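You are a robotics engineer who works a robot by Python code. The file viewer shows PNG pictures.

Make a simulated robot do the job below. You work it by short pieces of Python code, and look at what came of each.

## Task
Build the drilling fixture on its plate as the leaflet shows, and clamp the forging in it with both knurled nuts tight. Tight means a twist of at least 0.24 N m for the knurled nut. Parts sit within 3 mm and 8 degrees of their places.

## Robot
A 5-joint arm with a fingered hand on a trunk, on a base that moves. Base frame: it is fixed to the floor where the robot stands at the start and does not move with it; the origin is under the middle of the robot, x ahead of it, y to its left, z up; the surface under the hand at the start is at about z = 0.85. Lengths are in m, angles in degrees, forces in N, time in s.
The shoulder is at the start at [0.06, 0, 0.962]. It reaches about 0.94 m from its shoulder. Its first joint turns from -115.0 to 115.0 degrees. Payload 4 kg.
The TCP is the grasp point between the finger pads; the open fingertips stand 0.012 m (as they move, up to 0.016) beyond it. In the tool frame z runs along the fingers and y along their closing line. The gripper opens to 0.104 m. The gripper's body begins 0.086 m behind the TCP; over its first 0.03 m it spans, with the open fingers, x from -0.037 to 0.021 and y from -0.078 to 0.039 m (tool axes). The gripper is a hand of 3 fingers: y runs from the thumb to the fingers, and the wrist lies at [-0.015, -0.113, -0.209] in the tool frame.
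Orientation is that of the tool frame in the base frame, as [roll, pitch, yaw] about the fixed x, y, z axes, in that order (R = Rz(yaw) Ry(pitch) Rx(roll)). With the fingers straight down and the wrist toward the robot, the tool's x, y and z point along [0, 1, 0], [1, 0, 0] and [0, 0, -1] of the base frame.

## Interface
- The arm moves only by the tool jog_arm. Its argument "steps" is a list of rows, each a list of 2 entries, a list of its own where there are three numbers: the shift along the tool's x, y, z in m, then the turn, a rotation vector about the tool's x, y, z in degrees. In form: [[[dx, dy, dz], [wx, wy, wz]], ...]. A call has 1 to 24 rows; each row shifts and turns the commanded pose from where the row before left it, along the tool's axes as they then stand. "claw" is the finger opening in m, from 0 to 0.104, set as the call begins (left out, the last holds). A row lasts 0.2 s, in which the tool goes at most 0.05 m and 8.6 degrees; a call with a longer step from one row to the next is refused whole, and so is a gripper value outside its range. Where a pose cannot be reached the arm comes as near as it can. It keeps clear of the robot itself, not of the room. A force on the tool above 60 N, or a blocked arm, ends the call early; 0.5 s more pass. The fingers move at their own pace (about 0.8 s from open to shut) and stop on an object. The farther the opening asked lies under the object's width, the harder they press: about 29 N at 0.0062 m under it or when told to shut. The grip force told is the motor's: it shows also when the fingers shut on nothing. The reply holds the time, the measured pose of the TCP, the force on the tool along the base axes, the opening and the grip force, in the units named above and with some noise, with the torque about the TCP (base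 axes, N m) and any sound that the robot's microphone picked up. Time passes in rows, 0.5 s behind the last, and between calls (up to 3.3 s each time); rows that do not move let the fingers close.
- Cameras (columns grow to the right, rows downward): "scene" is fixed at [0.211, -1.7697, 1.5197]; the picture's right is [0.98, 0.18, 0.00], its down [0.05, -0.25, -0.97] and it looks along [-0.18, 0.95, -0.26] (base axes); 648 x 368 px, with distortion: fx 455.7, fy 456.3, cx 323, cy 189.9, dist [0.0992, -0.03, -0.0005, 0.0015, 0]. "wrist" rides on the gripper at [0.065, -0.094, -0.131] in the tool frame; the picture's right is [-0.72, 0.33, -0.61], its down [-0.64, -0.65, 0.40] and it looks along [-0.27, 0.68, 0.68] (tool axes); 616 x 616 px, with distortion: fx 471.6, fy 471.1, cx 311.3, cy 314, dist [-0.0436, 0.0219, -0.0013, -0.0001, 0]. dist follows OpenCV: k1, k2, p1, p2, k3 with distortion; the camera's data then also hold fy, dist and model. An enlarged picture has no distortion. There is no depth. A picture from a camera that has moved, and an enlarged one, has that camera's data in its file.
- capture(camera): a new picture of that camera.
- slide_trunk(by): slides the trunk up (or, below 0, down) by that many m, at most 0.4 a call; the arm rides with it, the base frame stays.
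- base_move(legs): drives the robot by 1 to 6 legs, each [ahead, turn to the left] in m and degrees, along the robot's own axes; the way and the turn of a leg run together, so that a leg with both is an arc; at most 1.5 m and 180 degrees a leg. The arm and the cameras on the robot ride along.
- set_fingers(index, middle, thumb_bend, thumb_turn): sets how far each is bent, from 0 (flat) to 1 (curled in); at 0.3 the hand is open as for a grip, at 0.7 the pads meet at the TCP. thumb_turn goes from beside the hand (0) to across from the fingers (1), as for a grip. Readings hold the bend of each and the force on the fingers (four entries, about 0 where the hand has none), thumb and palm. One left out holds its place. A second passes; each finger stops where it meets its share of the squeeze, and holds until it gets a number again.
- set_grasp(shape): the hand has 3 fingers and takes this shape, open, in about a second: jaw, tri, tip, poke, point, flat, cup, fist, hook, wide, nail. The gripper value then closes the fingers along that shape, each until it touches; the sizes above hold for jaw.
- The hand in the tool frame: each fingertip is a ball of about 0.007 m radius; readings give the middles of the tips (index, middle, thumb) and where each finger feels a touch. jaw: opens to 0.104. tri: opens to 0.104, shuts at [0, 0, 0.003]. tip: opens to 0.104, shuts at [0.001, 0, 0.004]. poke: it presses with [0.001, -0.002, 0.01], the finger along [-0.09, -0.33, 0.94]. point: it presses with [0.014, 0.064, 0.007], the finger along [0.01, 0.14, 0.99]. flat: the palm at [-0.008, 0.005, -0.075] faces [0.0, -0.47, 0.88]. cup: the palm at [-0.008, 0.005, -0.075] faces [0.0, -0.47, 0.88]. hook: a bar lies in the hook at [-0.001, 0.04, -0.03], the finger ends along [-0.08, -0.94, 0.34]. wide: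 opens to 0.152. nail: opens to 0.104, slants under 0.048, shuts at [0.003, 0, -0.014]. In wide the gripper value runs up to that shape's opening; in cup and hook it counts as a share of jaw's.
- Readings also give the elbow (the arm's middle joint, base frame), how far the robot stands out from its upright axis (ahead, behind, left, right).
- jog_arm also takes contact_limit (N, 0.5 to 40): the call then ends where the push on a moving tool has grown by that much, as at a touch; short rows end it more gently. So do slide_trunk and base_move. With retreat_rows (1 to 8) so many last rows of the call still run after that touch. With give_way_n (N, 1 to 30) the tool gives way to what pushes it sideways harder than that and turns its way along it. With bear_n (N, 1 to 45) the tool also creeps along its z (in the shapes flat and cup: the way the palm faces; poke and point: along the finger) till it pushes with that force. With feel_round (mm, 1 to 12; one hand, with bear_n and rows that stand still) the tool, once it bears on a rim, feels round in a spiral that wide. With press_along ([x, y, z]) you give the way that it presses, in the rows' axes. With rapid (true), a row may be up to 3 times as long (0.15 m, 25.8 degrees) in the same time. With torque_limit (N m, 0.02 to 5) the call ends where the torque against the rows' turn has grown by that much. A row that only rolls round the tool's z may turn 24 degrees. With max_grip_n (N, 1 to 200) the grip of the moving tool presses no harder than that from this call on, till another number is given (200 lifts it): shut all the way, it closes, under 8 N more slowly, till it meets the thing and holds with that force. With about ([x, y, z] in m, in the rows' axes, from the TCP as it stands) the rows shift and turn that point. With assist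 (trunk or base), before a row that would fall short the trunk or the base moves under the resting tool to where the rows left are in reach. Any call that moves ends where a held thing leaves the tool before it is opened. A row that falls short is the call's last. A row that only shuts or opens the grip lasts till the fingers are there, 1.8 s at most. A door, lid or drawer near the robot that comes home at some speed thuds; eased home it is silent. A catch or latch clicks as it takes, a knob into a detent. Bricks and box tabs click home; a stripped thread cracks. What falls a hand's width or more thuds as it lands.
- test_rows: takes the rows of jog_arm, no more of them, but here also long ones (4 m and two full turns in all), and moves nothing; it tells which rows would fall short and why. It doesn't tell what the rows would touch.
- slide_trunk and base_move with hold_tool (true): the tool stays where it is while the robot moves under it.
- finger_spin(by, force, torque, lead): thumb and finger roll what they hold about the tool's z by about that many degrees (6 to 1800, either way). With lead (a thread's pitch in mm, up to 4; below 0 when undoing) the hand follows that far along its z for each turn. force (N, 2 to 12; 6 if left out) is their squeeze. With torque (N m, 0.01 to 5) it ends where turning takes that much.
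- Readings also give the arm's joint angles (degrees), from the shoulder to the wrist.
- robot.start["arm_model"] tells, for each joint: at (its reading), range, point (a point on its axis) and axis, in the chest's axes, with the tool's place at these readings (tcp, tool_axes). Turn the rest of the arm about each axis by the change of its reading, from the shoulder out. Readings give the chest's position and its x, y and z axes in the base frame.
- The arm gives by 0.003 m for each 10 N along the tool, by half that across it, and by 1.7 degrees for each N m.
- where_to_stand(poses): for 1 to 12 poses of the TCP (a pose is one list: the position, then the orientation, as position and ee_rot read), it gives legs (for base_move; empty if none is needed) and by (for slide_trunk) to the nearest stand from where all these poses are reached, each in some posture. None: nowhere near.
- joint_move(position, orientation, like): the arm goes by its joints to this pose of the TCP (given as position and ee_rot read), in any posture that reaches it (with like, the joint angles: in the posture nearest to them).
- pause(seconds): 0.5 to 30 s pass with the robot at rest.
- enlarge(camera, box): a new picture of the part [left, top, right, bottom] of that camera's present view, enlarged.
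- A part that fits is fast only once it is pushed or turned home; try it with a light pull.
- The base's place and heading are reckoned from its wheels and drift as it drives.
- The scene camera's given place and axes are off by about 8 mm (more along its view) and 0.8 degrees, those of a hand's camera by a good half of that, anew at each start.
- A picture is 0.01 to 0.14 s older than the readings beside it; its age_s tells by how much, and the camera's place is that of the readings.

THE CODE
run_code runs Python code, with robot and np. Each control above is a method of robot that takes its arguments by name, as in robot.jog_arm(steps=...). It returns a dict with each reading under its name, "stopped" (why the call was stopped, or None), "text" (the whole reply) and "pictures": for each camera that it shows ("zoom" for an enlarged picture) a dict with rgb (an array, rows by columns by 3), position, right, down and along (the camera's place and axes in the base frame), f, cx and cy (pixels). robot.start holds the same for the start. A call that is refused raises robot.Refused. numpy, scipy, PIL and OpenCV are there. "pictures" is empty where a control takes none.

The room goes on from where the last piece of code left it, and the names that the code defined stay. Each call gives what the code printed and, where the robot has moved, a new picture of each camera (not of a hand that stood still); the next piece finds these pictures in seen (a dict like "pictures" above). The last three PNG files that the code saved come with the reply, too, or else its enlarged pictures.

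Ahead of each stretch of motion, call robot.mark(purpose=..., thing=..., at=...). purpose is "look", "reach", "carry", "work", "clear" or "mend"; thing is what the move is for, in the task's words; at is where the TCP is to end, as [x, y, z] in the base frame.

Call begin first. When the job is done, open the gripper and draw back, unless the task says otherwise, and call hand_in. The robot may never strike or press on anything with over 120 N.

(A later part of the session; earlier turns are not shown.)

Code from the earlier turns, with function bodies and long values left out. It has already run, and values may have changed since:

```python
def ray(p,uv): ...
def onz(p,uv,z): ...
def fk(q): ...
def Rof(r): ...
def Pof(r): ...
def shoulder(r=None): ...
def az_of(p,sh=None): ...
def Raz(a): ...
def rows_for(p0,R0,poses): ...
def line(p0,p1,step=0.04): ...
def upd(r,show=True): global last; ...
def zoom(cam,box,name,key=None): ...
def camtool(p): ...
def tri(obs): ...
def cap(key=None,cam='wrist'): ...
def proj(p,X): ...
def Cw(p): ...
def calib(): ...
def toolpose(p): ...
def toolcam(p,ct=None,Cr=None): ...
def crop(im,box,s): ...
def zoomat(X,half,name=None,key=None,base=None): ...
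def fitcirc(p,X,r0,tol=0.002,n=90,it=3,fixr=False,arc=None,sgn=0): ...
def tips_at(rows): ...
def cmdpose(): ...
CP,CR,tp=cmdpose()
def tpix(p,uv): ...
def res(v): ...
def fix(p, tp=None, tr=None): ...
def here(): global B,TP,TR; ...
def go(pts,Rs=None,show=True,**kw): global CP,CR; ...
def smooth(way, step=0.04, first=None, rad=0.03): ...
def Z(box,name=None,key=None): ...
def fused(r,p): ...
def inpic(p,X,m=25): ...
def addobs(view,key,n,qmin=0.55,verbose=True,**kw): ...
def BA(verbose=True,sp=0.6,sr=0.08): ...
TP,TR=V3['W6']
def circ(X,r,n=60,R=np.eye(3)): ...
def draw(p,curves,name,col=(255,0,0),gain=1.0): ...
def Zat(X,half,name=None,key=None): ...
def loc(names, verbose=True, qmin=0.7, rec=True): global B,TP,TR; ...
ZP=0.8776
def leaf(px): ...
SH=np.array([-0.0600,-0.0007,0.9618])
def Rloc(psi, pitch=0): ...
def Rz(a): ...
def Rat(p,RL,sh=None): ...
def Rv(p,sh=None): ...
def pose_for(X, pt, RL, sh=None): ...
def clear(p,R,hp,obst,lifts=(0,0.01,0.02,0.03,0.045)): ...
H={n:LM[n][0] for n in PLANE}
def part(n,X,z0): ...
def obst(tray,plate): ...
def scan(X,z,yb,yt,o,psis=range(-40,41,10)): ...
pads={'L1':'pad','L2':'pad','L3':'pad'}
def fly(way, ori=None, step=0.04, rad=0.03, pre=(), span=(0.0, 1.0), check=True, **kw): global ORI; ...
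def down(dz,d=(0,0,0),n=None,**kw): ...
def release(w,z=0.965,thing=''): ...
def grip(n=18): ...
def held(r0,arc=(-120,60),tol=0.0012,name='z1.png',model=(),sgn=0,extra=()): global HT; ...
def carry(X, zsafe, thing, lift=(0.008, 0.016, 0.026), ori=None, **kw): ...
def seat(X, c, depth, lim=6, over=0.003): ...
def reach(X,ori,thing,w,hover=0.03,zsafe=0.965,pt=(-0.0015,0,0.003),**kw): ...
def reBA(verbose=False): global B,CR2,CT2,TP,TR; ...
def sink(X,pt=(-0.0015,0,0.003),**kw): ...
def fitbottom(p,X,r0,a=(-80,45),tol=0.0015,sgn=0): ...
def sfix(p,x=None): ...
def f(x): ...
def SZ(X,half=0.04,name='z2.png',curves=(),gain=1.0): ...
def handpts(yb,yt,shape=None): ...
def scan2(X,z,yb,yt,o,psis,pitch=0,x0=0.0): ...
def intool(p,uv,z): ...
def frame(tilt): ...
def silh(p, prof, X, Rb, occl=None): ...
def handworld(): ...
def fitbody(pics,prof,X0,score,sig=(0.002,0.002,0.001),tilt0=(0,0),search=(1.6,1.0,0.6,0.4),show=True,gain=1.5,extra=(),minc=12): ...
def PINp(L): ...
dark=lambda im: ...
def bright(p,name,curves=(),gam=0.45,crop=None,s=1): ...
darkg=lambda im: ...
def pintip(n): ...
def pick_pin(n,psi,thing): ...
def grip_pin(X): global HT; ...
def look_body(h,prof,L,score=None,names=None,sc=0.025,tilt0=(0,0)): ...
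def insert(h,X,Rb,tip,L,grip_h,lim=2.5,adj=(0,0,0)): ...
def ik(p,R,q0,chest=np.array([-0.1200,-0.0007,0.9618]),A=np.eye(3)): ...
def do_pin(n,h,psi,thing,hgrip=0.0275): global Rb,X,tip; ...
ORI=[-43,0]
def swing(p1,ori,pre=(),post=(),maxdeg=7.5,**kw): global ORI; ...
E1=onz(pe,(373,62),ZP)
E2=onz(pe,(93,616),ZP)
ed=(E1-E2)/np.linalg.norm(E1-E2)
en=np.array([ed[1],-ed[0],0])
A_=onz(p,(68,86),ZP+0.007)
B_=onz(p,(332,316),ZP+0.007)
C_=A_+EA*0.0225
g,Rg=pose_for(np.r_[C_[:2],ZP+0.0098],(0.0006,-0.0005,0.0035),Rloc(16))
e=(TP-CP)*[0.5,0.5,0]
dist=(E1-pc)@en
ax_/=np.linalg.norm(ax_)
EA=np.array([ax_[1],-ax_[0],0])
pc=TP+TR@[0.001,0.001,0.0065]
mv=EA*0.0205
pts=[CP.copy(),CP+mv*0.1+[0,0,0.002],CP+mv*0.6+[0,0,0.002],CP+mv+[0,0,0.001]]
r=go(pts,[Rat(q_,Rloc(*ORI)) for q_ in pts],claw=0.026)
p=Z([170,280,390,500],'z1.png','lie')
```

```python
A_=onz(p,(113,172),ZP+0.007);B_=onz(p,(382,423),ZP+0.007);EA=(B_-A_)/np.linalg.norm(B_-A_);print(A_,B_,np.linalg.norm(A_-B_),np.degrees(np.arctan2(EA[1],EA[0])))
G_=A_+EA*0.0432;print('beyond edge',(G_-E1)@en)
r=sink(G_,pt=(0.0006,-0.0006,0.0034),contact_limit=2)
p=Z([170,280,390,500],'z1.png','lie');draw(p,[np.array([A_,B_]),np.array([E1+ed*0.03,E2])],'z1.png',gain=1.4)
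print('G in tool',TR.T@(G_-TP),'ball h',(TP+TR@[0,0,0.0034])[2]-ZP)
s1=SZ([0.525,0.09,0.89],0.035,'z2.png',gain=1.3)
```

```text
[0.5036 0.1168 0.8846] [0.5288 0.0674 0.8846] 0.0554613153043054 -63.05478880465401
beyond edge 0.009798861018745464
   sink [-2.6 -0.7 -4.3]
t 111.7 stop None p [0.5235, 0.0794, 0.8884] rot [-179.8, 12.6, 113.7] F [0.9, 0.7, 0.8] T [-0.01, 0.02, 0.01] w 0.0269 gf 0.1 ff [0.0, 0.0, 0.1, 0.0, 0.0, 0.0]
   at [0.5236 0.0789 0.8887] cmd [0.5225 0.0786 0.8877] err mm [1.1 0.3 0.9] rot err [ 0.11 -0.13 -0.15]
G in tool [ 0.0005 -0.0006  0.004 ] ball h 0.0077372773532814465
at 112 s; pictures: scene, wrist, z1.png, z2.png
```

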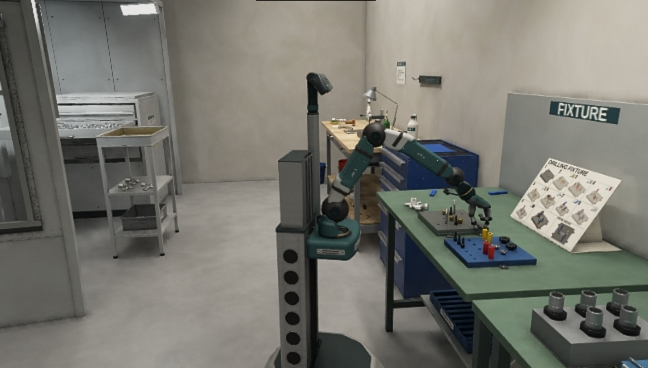

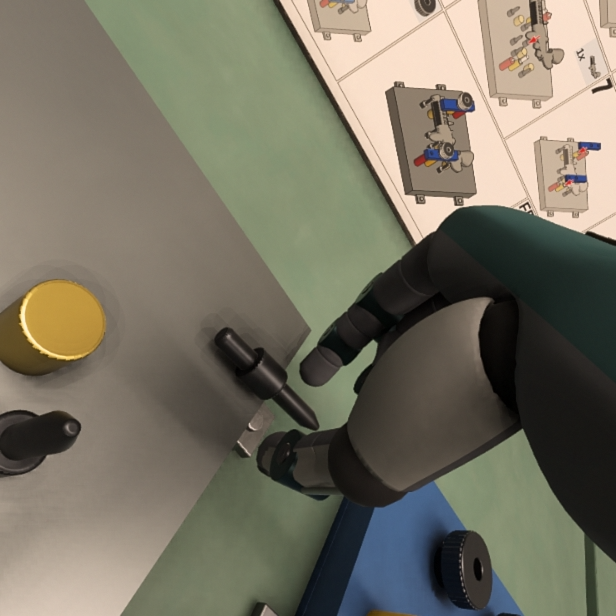

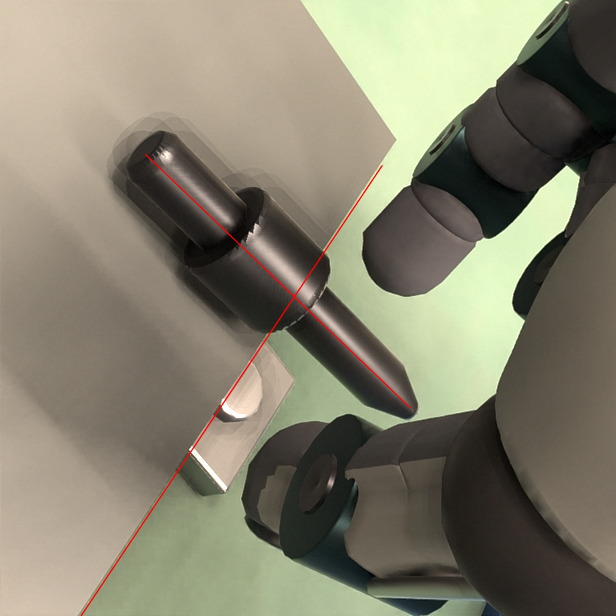

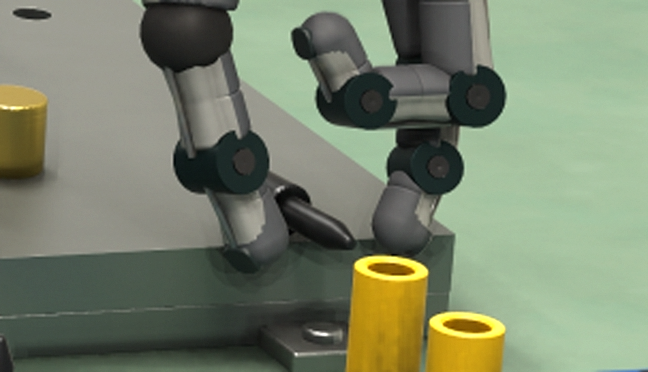

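```python
r=go([CP-[0,0,0.0006],CP-[0,0,0.0006],CP-[0,0,0.0006],CP-[0,0,0.0006],CP-[0,0,0.0006]],[CR]*5,claw=0.0,max_grip_n=2.2);print(r['fingertips'],r.get('touch'))
p=Z([170,280,390,500],'z1.png','lie')
s1=SZ([0.525,0.09,0.89],0.035,'z2.png',gain=1.3)
```

```text
t 113.8 stop None p [0.5232, 0.0789, 0.8881] rot [-179.8, 12.6, 113.7] F [0.0, -0.1, 0.0] T [-0.03, -0.02, 0.01] w 0.0044 gf 2.0 ff [2.1, 0.0, 0.0, 0.0, 2.3, 0.1]
   at [0.5235 0.0781 0.8872] cmd [0.5225 0.0786 0.8871] err mm [ 1.  -0.5  0. ] rot err [ 0.17 -0.14 -0.15]
[[0.0006, 0.0086, 0.0039], [-0.009, -0.0037, -0.0498], [0.0, -0.0099, 0.0031]] [[-0.0005, 0.004, 0.0015], None, [-0.0004, -0.0051, 0.0027]]
at 114 s; pictures: scene, wrist, z1.png, z2.png
```

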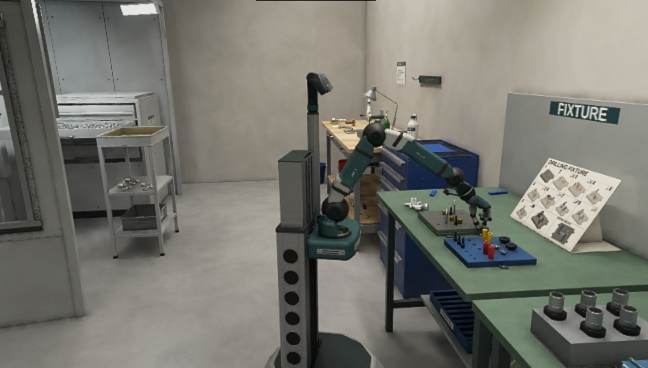

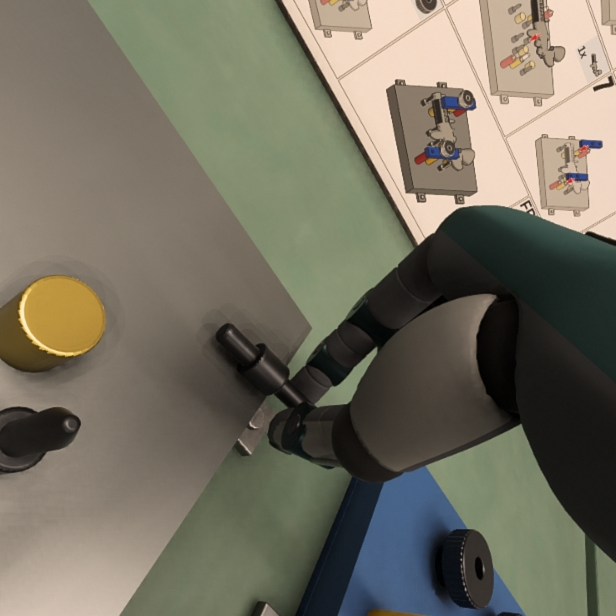

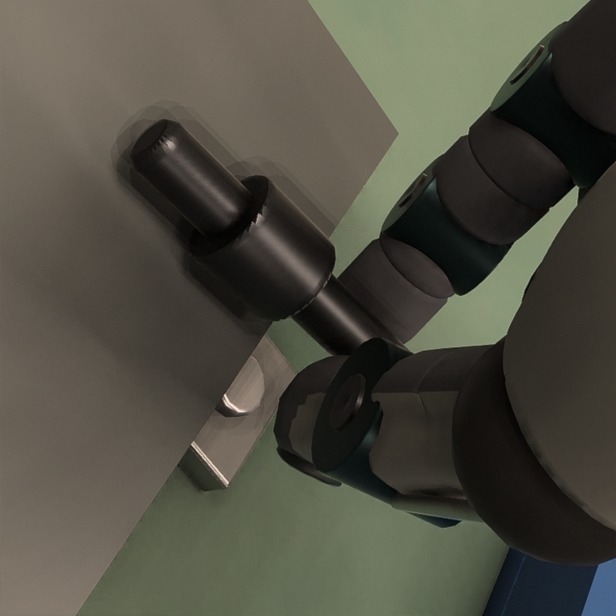

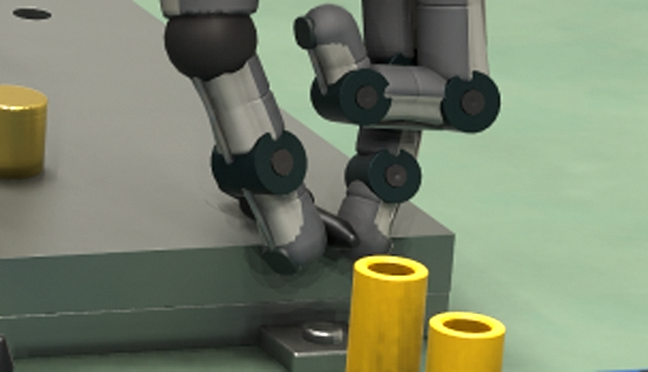

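```python
robot.mark(purpose='mend',thing='fallen locating pin',at=(CP-EA*0.03+[0,0,0.016]).tolist())
pts=[CP+[0,0,0.003],CP-EA*0.002+[0,0,0.007],CP-EA*0.010+[0,0,0.010],CP-EA*0.020+[0,0,0.013],CP-EA*0.028+[0,0,0.016]]
r=go(pts,[Rat(q_,Rloc(*ORI)) for q_ in pts]);print(r['fingertips'],r.get('touch'))
p=Z([170,280,390,500],'z1.png','lie')
s1=SZ([0.52,0.11,0.895],0.035,'z2.png',gain=1.3)
```

```text
t 115.3 stop None p [0.5105, 0.1038, 0.9023] rot [-179.9, 12.5, 116.3] F [0.2, 0.0, -0.6] T [0.01, 0.01, 0.0] w 0.0044 gf 2.6 ff [2.2, 0.0, 0.1, 0.0, 2.2, 0.1]
   at [0.5106 0.1036 0.9022] cmd [0.5098 0.1036 0.9031] err mm [ 0.8 -0.  -0.9] rot err [ 0.09 -0.1  -0.14]
[[0.0006, 0.0086, 0.0039], [-0.009, -0.0037, -0.0498], [0.0, -0.0099, 0.0031]] [[0.001, 0.0033, 0.0031], None, [0.0001, -0.004, 0.0029]]
at 115 s; pictures: scene, wrist, z1.png, z2.png
```

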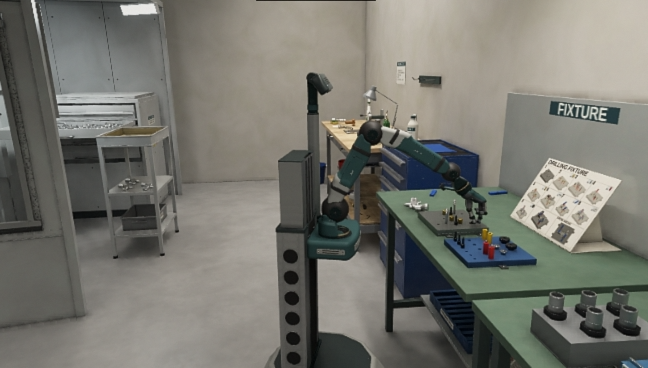

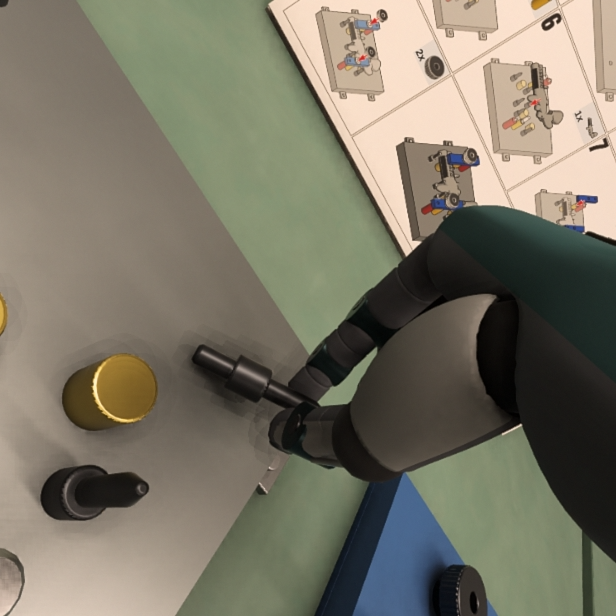

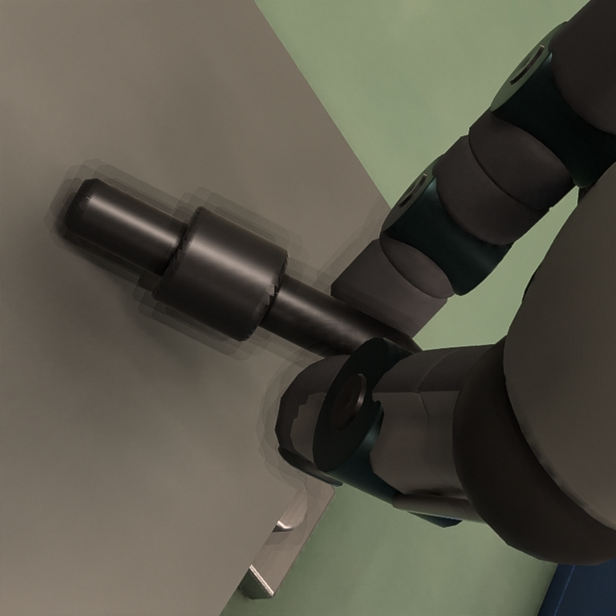

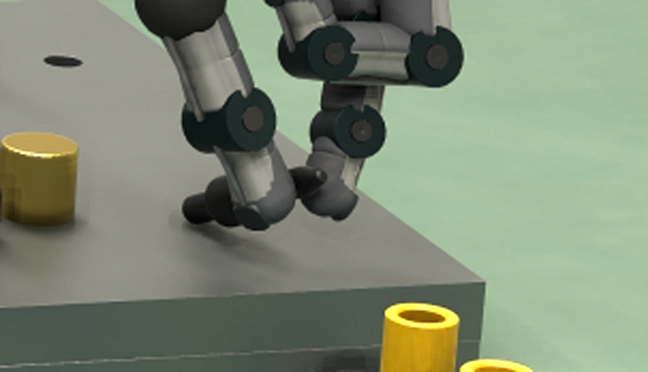

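```python
S_=onz(p,(78,208),ZP+0.0036);pc=TP+TR@[0.0005,-0.0005,0.003];v=pc-S_;L_=np.linalg.norm(v);hd=v*[1,1,0];hd/=np.linalg.norm(hd);a0=np.degrees(np.arcsin(v[2]/L_));print(S_,L_,a0)
pts=[]
for a in np.linspace(a0,90,9)[1:]:
    a_=np.radians(a);q_=S_*[1,1,0]+[0,0,ZP+0.0035*np.cos(a_)+0.0005]+L_*(hd*np.cos(a_)+np.array([0,0,np.sin(a_)]))
    pts.append(CP+q_-pc)
pts[-1]=pts[-1]+[0,0,0.001];pts.append(pts[-1]+[0,0,0.002])
robot.mark(purpose='mend',thing='fallen locating pin',at=pts[-1].tolist())
r=go(pts,[Rat(q_,Rloc(*ORI)) for q_ in pts]);print(r['fingertips'],r.get('touch'))
p=Z([200,300,380,480],'z1.png','lie')
s1=SZ([0.495,0.135,0.905],0.035,'z2.png',gain=1.3)
```

```text
[0.4897 0.1369 0.8812] 0.04341755358001369 24.49169193375744
t 117.3 stop stopped in row 9: the held thing left the tool; the commanded pose is now the measured one p [0.4919, 0.1313, 0.9258] rot [180.0, 12.7, 119.2] F [-0.3, -0.4, -0.3] T [-0.01, 0.0, 0.03] w 0.0 gf 2.2 ff [0.0, 0.0, 0.0, 0.0, 0.1, 0.1]
   at [0.4934 0.1303 0.9245] cmd [0.4937 0.1303 0.925 ] err mm [-0.3  0.  -0.5] rot err [ 0.03 -0.06 -0.08]
[[0.0016, 0.0044, 0.0039], [-0.0093, -0.0027, -0.0514], [-0.0001, -0.0075, 0.0028]] None
at 117 s; pictures: scene, wrist, z1.png, z2.png
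```

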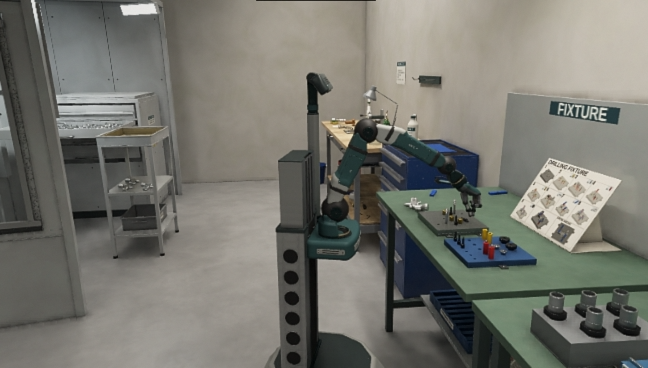

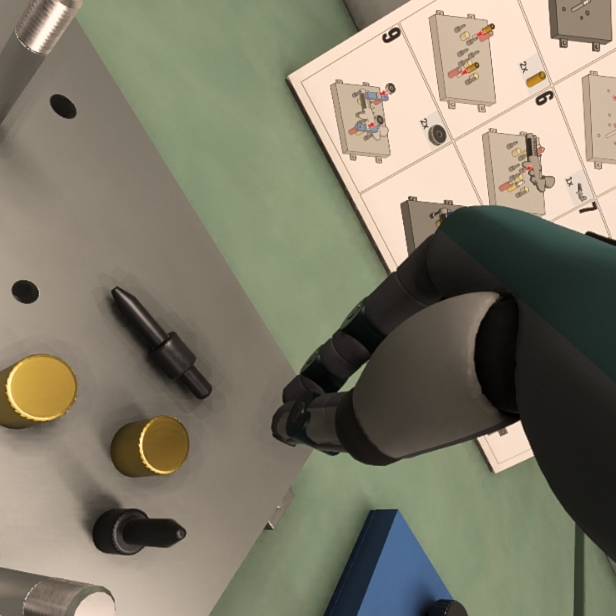

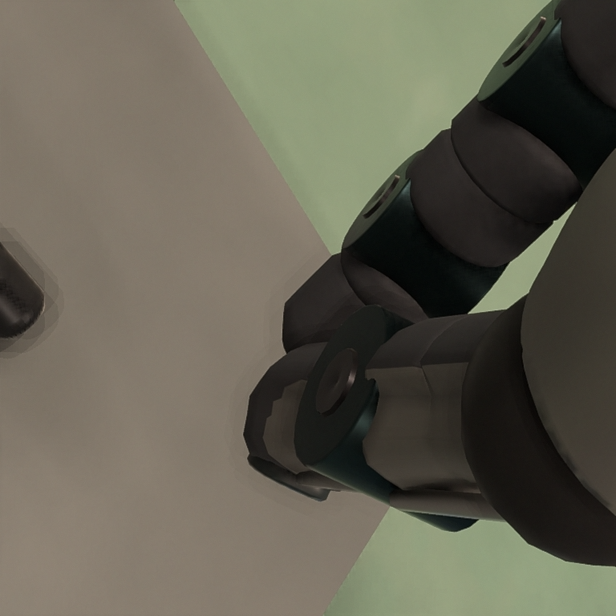

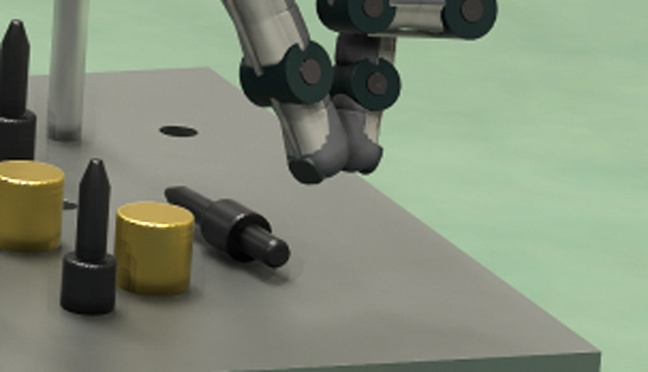

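```python
loc(['f','b'])
p=Z([90,265,240,415],'z1.png','lie')
Aq=onz(B,(205,392),ZP+0.007);Bq=onz(B,(115,290),ZP+0.007);print(Aq,Bq,np.linalg.norm(Aq-Bq),np.degrees(np.arctan2(*(Bq-Aq)[1::-1])))
draw(p,[np.array([Aq,Bq])],'z1.png',gain=1.4)
print(np.degrees(az_of((Aq+Bq)/2,SH)))
```

```text
loc ['f', 'b'] [ 0.46  0.16  0.22 -0.   -0.01 -0.1 ] cost 1.3 TP-CP [ 0.17  0.2  -0.28]
[0.4834 0.1468 0.8846] [0.461  0.196  0.8846] 0.05405651415948108 114.52691135191226
16.41968608851019
at 117 s; pictures: z1.png
```

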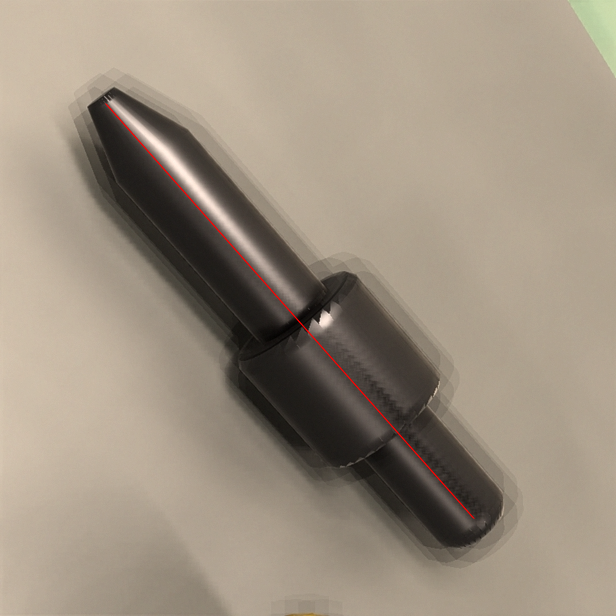

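```python
A_=onz(p,(478,521),ZP+0.007);B_=onz(p,(102,98),ZP+0.007);EA=(B_-A_)/np.linalg.norm(B_-A_);print(A_,B_,np.linalg.norm(A_-B_),np.degrees(np.arctan2(EA[1],EA[0])))
C_=A_+EA*0.0225
robot.mark(purpose='mend',thing='fallen locating pin',at=[float(C_[0]),float(C_[1]),0.88])
r=swing(np.r_[C_[:2]+EA[:2]*0.008,0.94],[8,0],claw=0.04)
r=upd(robot.set_grasp(shape='nail'));print(r['fingertips'],r['bend']);here()
r=go([CP.copy(),CP-[0,0,0.012],CP-[0,0,0.030]],[CR]*3,claw=0.024);print(r['fingertips'],r['bend'])
p=Z([170,260,410,500],'z1.png','lie')
s1=SZ([0.48,0.17,0.92],0.04,'z2.png',gain=1.4)
```

```text
[0.4839 0.1463 0.8846] [0.4609 0.1965 0.8846] 0.055239922703806045 114.5966799732969
t 118.3 stop None p [0.4693, 0.1726, 0.9382] rot [-179.9, 6.0, 115.2] F [-0.3, -0.2, -0.5] T [0.04, -0.03, -0.02] w 0.0374 gf 0.1 ff [0.0, 0.0, 0.0, 0.0, 0.1, 0.0]
   at [0.47   0.1728 0.9387] cmd [0.4712 0.174  0.94  ] err mm [-1.2 -1.2 -1.3] rot err [0.08 0.03 0.17]
t 119.2 stop None p [0.4692, 0.1737, 0.9385] rot [-179.9, 6.0, 115.2] F [0.3, 1.3, -0.2] T [-0.01, 0.01, 0.02] w 0.0896 gf 0.0 ff [0.0, 0.1, 0.0, 0.0, 0.0, 0.0]
[[0.0, 0.0578, 0.0024], [-0.0087, -0.0044, -0.0469], [0.0006, -0.0583, 0.0018]] [0.32, 0.93, 0.35, 0.98]
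t 122.0 stop None p [0.4683, 0.1729, 0.908] rot [-179.9, 6.1, 115.1] F [-0.3, -0.2, 0.1] T [-0.02, 0.0, 0.0] w 0.0249 gf 0.1 ff [0.0, 0.1, 0.1, 0.0, 0.0, 0.0]
   at [0.4699 0.1719 0.9085] cmd [0.4712 0.174  0.91  ] err mm [-1.3 -2.1 -1.5] rot err [ 0.12 -0.03  0.22]
[[0.0026, 0.0192, -0.014], [-0.0087, -0.0044, -0.0469], [0.0023, -0.0196, -0.0144]] [0.71, 0.93, 0.5, 1.0]
at 122 s; pictures: scene, wrist, z1.png, z2.png
```

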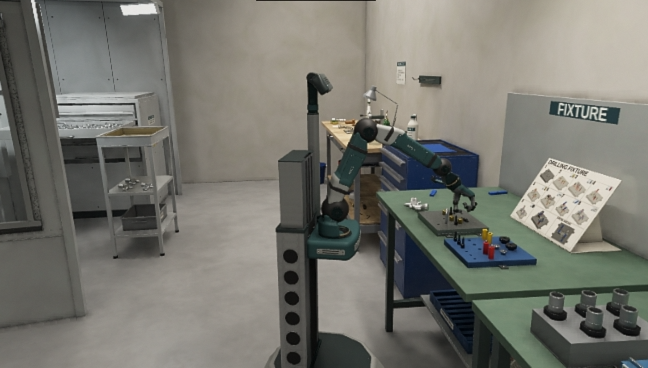

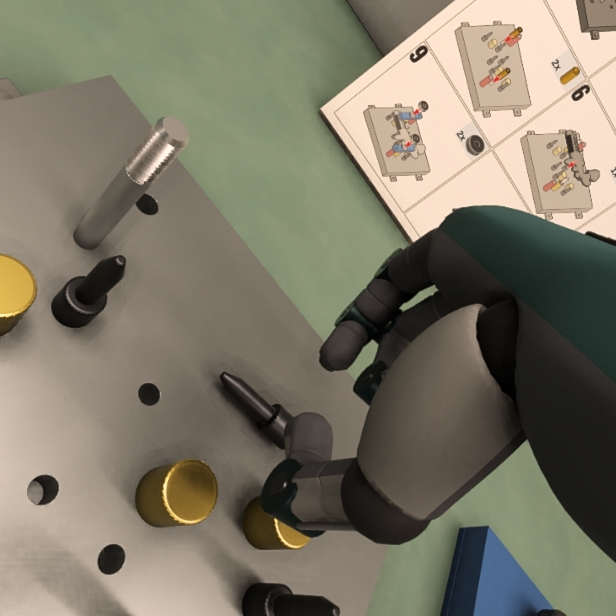

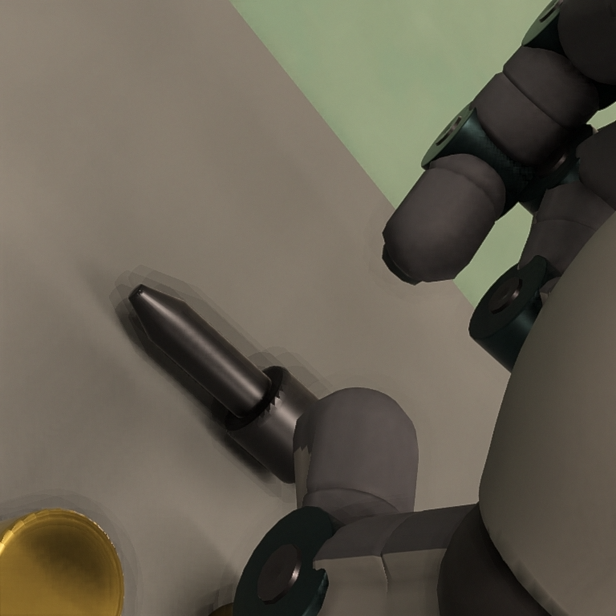

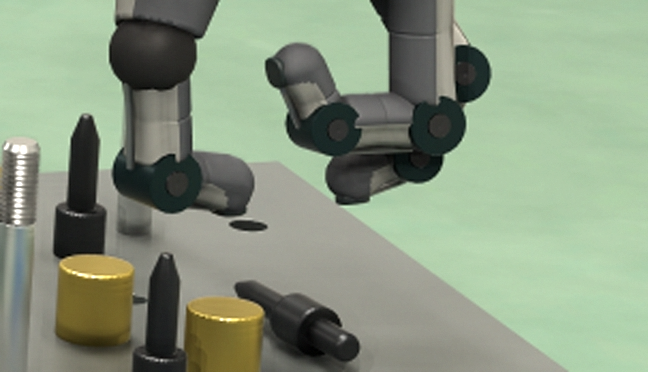

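```python
robot.mark(purpose='mend',thing='fallen locating pin',at=[float(C_[0]),float(C_[1]),0.891])
r=go([CP+[0.002,-0.004,0.030]],[Rat(CP+[0.002,-0.004,0.030],Rloc(*ORI))],max_grip_n=20)
r=upd(robot.set_grasp(shape='tip'));here()
g,Rg=pose_for(np.r_[C_[:2],ZP+0.0095],(0.0006,-0.0005,0.0035),Rloc(8))
pts=[CP.copy(),g+[0,0,0.036],g+[0,0,0.022]]
r=go(pts,[Rat(q_,Rloc(*ORI)) for q_ in pts],claw=0.024)
loc(['f','b','e','h'])
p=Z([170,280,390,500],'z1.png','lie');draw(p,[np.array([A_,B_])],'z1.png',gain=1.4)
r=sink(np.r_[C_[:2],ZP+0.008],pt=(0.0006,-0.0005,0.0035),contact_limit=3)
print('ball height',(TP+TR@[0,0,0.0035])[2]-ZP, 'collar in tool',TR.T@(C_-TP))
r=grip(3.5)
p=Z([170,300,390,520],'z3.png','lie')
```

```text
t 122.7 stop None p [0.4727, 0.1685, 0.938] rot [-180.0, 6.1, 114.7] F [1.0, 0.3, 0.6] T [-0.03, 0.02, 0.01] w 0.0249 gf 0.0 ff [0.0, 0.1, 0.0, 0.0, 0.0, 0.0]
   at [0.4724 0.1681 0.9388] cmd [0.4732 0.17   0.94  ] err mm [-0.8 -1.9 -1.2] rot err [0.02 0.03 0.22]
t 123.6 stop None p [0.4726, 0.1684, 0.9384] rot [-179.9, 6.1, 114.7] F [-0.1, -0.4, 0.4] T [-0.01, -0.02, -0.01] w 0.1006 gf 0.0 ff [0.1, 0.0, 0.0, 0.0, 0.0, 0.0]
t 126.1 stop None p [0.4753, 0.1665, 0.9113] rot [-179.8, 6.3, 114.5] F [-0.5, -0.5, 0.7] T [0.01, 0.01, -0.01] w 0.0248 gf 0.0 ff [0.1, 0.1, 0.1, 0.1, 0.1, 0.1]
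   at [0.4749 0.1655 0.9112] cmd [0.475  0.1667 0.9126] err mm [-0.2 -1.2 -1.4] rot err [ 0.15 -0.16 -0.05]
loc ['f', 'b', 'e', 'h'] [ 0.2  -0.19  0.2   0.03 -0.03 -0.01] cost 0.7 TP-CP [ 0.03 -1.44 -1.23]
   sink [ -0.    1.4 -22.3]
t 127.5 stop None p [0.4747, 0.1672, 0.8907] rot [-179.8, 6.1, 114.5] F [-0.4, -0.3, 1.6] T [-0.02, 0.01, -0.01] w 0.0249 gf 0.1 ff [0.1, 0.0, 0.0, 0.0, 1.6, 0.1]
   at [0.4749 0.1668 0.891 ] cmd [0.475  0.1682 0.8904] err mm [-0.1 -1.3  0.6] rot err [ 0.13 -0.09  0.06]
ball height 0.00994095318241317 collar in tool [ 0.0008 -0.0004  0.0064]
t 128.6 stop None p [0.4749, 0.1675, 0.8909] rot [-179.9, 6.1, 114.5] F [-0.4, 0.8, 1.7] T [0.03, -0.04, -0.01] w 0.0094 gf 3.8 ff [5.5, 0.0, 0.1, 0.1, 4.0, 0.0]
   at [0.4753 0.1671 0.8912] cmd [0.475  0.1682 0.8904] err mm [ 0.2 -1.1  0.8] rot err [ 0.03 -0.07  0.11]
   tips [[0.0012, 0.0123, 0.0037], [-0.0088, -0.004, -0.0483], [0.0007, -0.013, 0.0027]] touch [[0.0006, 0.0092, 0.0073], None, [0.0005, -0.008, 0.0051]]
at 129 s; pictures: scene, wrist, z1.png, z3.png
```

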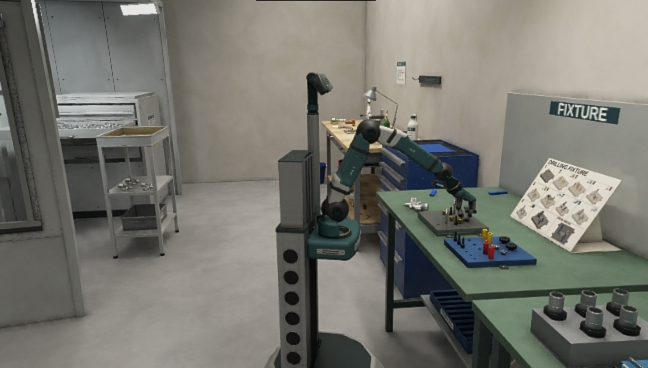

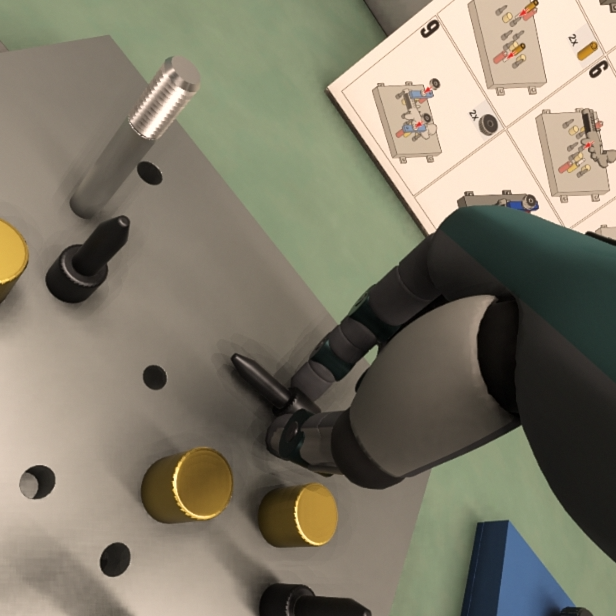

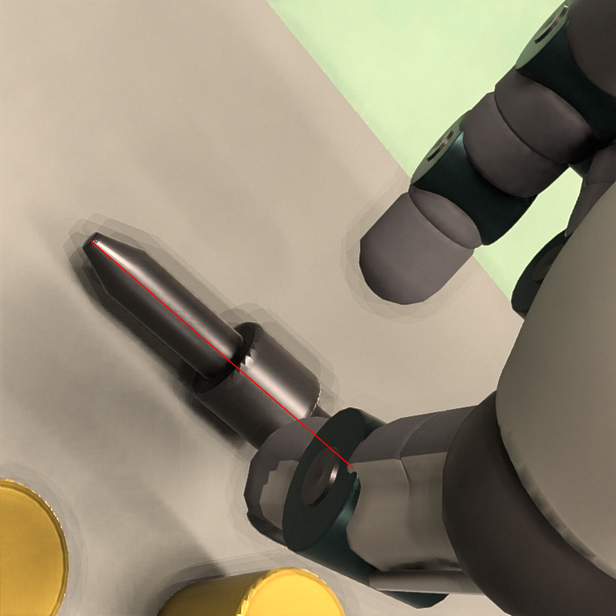

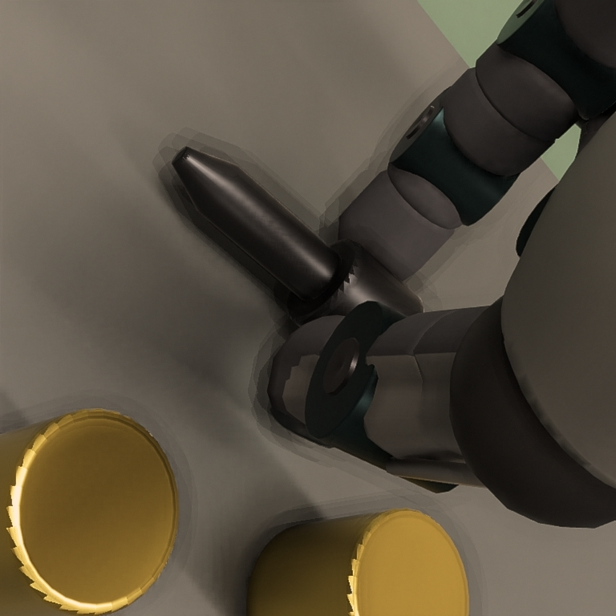

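```python
loc(['f','b','e','h'])
pe=Z([0,0,140,140],'z1.png')
K0=onz(B,(108,36),ZP);K1=onz(B,(2,56.5),ZP);print(K0,K1,np.degrees(np.arctan2(*(K0-K1)[1::-1])))
LN=-en;print('c to left edge',(K0-H['c'])@LN,'plate length',(K0-E1)@LN)
dirp=np.array([np.cos(np.radians(113)),np.sin(np.radians(113)),0])
Cend=H['c']+dirp*((K0-H['c'])@LN-0.0090)/(dirp@LN);print(Cend)
def pl(u,w): return K0-LN*u-ed*w      # u: from the left edge, w: from the far edge
pc=TP+TR@[0.0008,0,0.0035];uw=((K0-pc)@LN,(K0-pc)@ed);print(uw)
way=[pc*[1,1,0],pl(uw[0]-0.02,0.026),pl(0.055,0.018),pl(0.016,0.020),pl(0.016,0.10),Cend]
way=[np.r_[w[:2],pc[2]] for w in way]
ps=smooth(way,0.017,rad=0.03);n=len(ps);print(n)
e=TP-CP
poses=[]
for i,q_ in enumerate(ps):
    t=np.clip(((i+1)/n-0.45)/0.5,0,1);psi=8+(-7-8)*t
    poses.append(pose_for(q_+[0,0,0.002]-e*[0.5,0.5,0],(0.0008,0,0.0035),Rloc(psi)))
o=obst([],{**pads,'g':'pin','d':'pin'})
pinpts=np.array([[x,0,0.0065,0.007 if abs(x)<0.008 else 0.004] for x in np.linspace(-0.022,0.034,15)])
print([(round(clear(p_,R_,np.vstack([handpts(13,13),pinpts]),o,(0,))[0]*1000),clear(p_,R_,np.vstack([handpts(13,13),pinpts]),o,(0,))[1]) for p_,R_ in poses])
print(robot.test_rows(steps=rows_for(CP,CR,poses))['text'])
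```

```text
loc ['f', 'b', 'e', 'h'] [ 0.    0.28 -0.46  0.02 -0.03 -0.07] cost 1.0 TP-CP [ 0.24 -0.78  0.34]
[0.4862 0.3376 0.8776] [0.4384 0.3225 0.8776] 17.537547152375854
c to left edge 0.04036008083680878 plate length 0.24936431734478468
[0.3568 0.2899 0.8775]
(np.float64(0.15970873472957045), np.float64(0.05893966457961785))
16
[(23, 'padL2'), (39, 'padL2'), (40, 'st2'), (31, 'st2'), (22, 'st2'), (10, 'st2'), (2, 'st2'), (5, 'st2'), (14, 'st2'), (17, 'st2'), (16, 'st2'), (9, 'st2'), (17, 'st2'), (11, 'padL3'), (12, 'padL3'), (23, 'padL3')]
every row is in reach
fingertips at the last pose, as now bent (base frame): [[0.367, 0.296, 0.889], [0.359, 0.275, 0.94], [0.345, 0.284, 0.89]]
at 129 s; pictures: scene, wrist, z1.png
```

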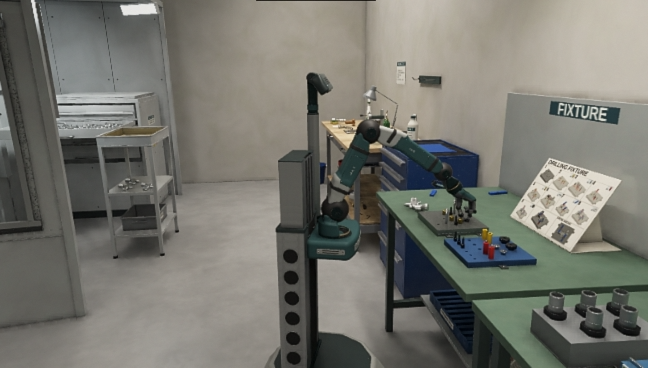

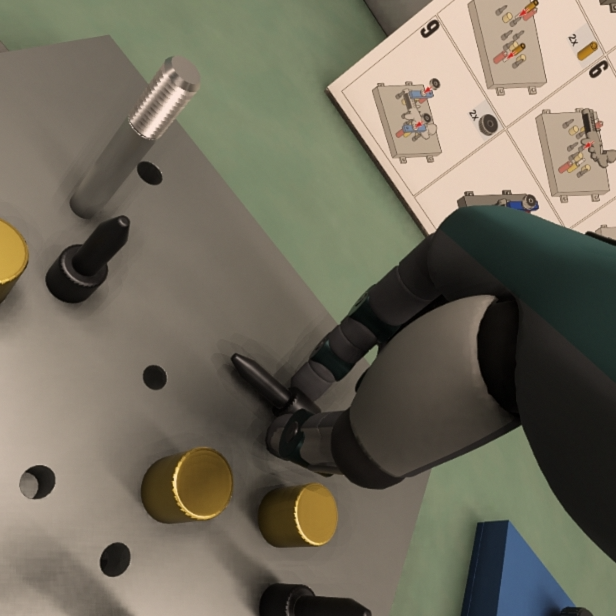

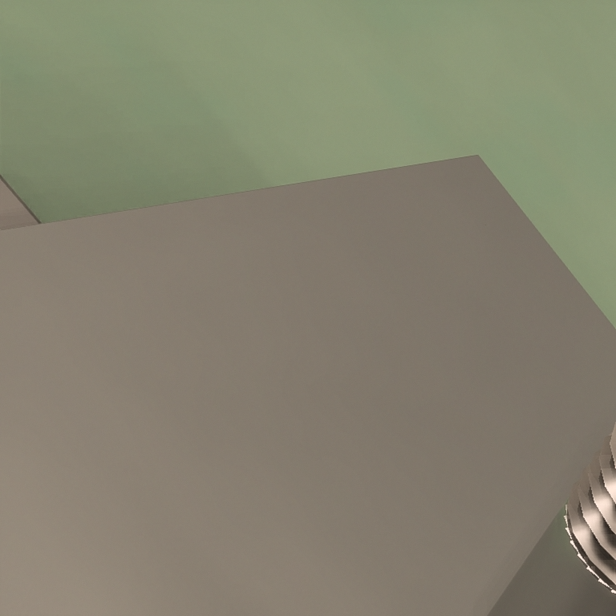

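```python
way=[pc*[1,1,0],pl(uw[0]-0.02,0.022),pl(0.075,0.009),pl(0.014,0.009),pl(0.014,0.10),Cend]
way=[np.r_[w[:2],pc[2]] for w in way]
ps=smooth(way,0.016,rad=0.02);n=len(ps);print(n)
poses=[]
for i,q_ in enumerate(ps):
    t=np.clip(((i+1)/n-0.5)/0.45,0,1);psi=8+(-7-8)*t
    poses.append(pose_for(q_+[0,0,0.002]-e*[0.5,0.5,0],(0.0008,0,0.0035),Rloc(psi)))
cl=[round(clear(p_,R_,np.vstack([handpts(13,13),pinpts]),o,(0,))[0]*1000) for p_,R_ in poses];print(cl);assert min(cl)>=8
poses=[(CP+[0,0,0.002],CR)]+poses
robot.mark(purpose='mend',thing='fallen locating pin',at=poses[-1][0].tolist())
r=go([q_[0] for q_ in poses],[q_[1] for q_ in poses]);ORI=[-7,0];print(r['fingertips'],r.get('touch'))
p=Z([170,280,390,500],'z1.png','lie');draw(p,[np.array([K0-ed*0.05,K0-ed*0.2])],'z1.png',gain=1.4)
s1=SZ([0.36,0.28,0.895],0.035,'z2.png',gain=1.3)
```

```text
18
[22, 36, 47, 40, 33, 23, 15, 11, 16, 23, 21, 19, 15, 12, 20, 12, 14, 23]
t 132.8 stop None p [0.3577, 0.2881, 0.8916] rot [-180.0, -5.3, 115.3] F [0.3, 0.2, -0.8] T [-0.03, 0.0, 0.01] w 0.008 gf 3.3 ff [3.5, 0.0, 0.0, 0.0, 3.4, 0.0]
   at [0.3584 0.2879 0.892 ] cmd [0.3571 0.2893 0.8926] err mm [ 1.3 -1.4 -0.5] rot err [0.04 0.01 0.25]
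[[0.0013, 0.0107, 0.004], [-0.0081, -0.0033, -0.0529], [0.0007, -0.013, 0.0027]] [[0.0016, 0.0064, 0.0054], None, [0.0, -0.0068, 0.0051]]
at 133 s; pictures: scene, wrist, z1.png, z2.png
```

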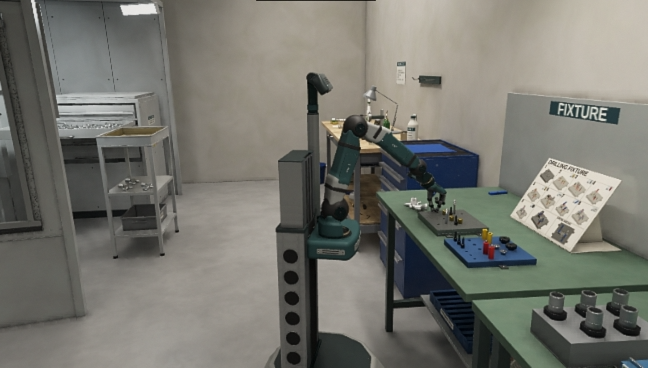

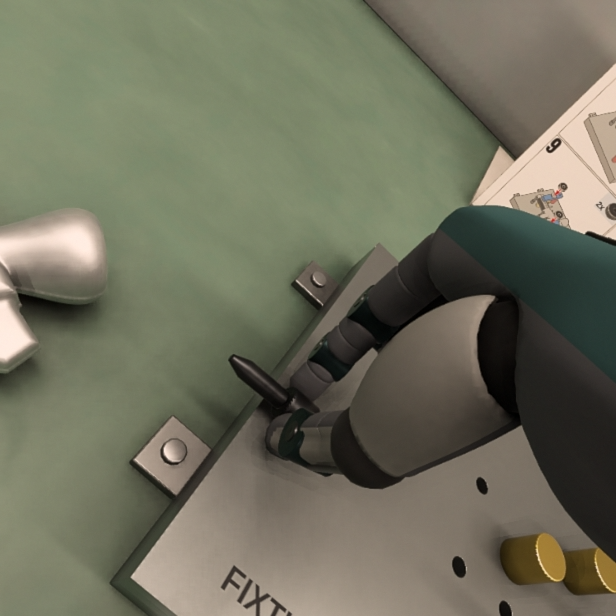

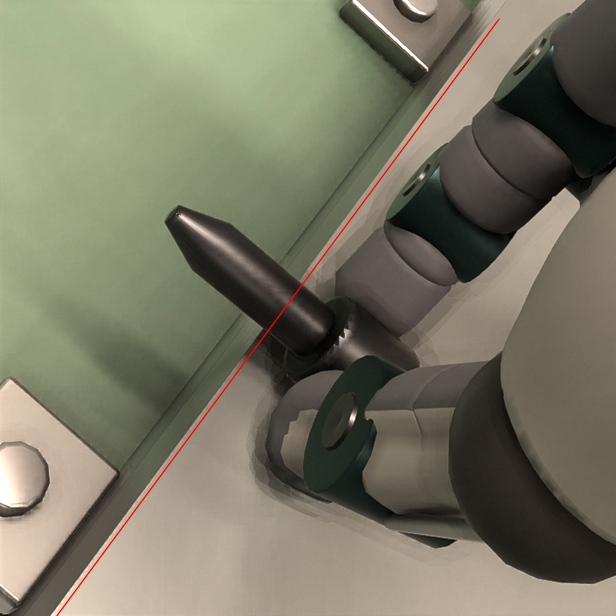

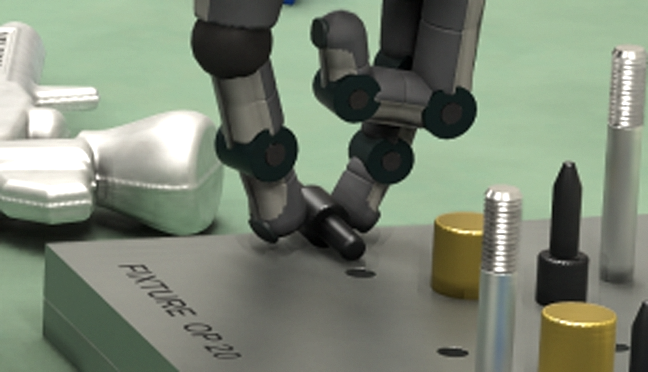

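```python
loc(['e','f'])
p=fix(p)
K1=onz(p,(140,500),ZP);K2=onz(p,(430,98),ZP);print((K1-K0)@LN,(K2-K0)@LN)
K0=K0+LN*((K1-K0)@LN*0.6+(K2-K0)@LN*0.4)
ce=onz(p,(312,332),ZP+0.0095);print('collar end inside',(K0-ce)@LN)
pc=TP+TR@[0.0008,0,0.0065];print('pinch inside',(K0-pc)@LN,pc)
sh=LN*max(0,min(0.003,(K0-ce)@LN-0.0028))
robot.mark(purpose='mend',thing='fallen locating pin',at=(CP+sh+dirp*0.021).tolist())
r=go([CP+sh],[Rat(CP+sh,Rloc(*ORI))])
mv=dirp*0.0205
pts=[CP.copy(),CP+mv*0.1+[0,0,0.001],CP+mv*0.6+[0,0,0.001],CP+mv]
r=go(pts,[Rat(q_,Rloc(*ORI)) for q_ in pts],claw=0.022);print(r['fingertips'],r.get('touch'))
loc(['e','f'])
p=Z([200,300,400,500],'z1.png','lie');draw(p,[np.array([K0-ed*0.05,K0-ed*0.2])],'z1.png',gain=1.4)
s1=SZ([0.355,0.29,0.895],0.03,'z2.png',gain=1.3)
```

```text
loc ['e', 'f'] [ 0.02 -0.06  0.27 -0.02 -0.01  0.01] cost 0.2 TP-CP [ 1.3  -1.44 -0.25]
8.318269423978089e-05 0.0012490100757158405
collar end inside 0.004154726862830845
pinch inside 0.010611273929207831 [0.3578 0.2891 0.8859]
t 133.4 stop None p [0.3572, 0.2905, 0.8921] rot [-179.9, -5.3, 115.7] F [0.0, -0.1, 0.2] T [0.02, -0.02, 0.02] w 0.0064 gf 4.0 ff [3.4, 0.0, 0.1, 0.1, 3.5, 0.0]
   at [0.3571 0.2899 0.8922] cmd [0.3567 0.2906 0.8926] err mm [ 0.3 -0.6 -0.4] rot err [ 0.14 -0.09 -0.03]
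t 135.3 stop None p [0.3475, 0.3089, 0.8918] rot [-179.9, -5.2, 118.0] F [0.6, -0.1, 0.7] T [-0.01, 0.0, -0.01] w 0.0205 gf 0.0 ff [0.0, 0.0, 0.0, 0.0, 0.0, 0.0]
   at [0.3484 0.3085 0.8919] cmd [0.3487 0.3094 0.8926] err mm [-0.3 -1.  -0.7] rot err [ 0.12 -0.14 -0.06]
[[0.0002, 0.0181, 0.0041], [-0.0092, -0.0038, -0.0469], [0.0, -0.0187, 0.0034]] None
loc ['f'] [-0.01 -0.19  0.12 -0.   -0.01  0.01] cost 0.1 TP-CP [-0.3  -1.15 -0.54]
at 135 s; pictures: scene, wrist, z1.png, z2.png
```

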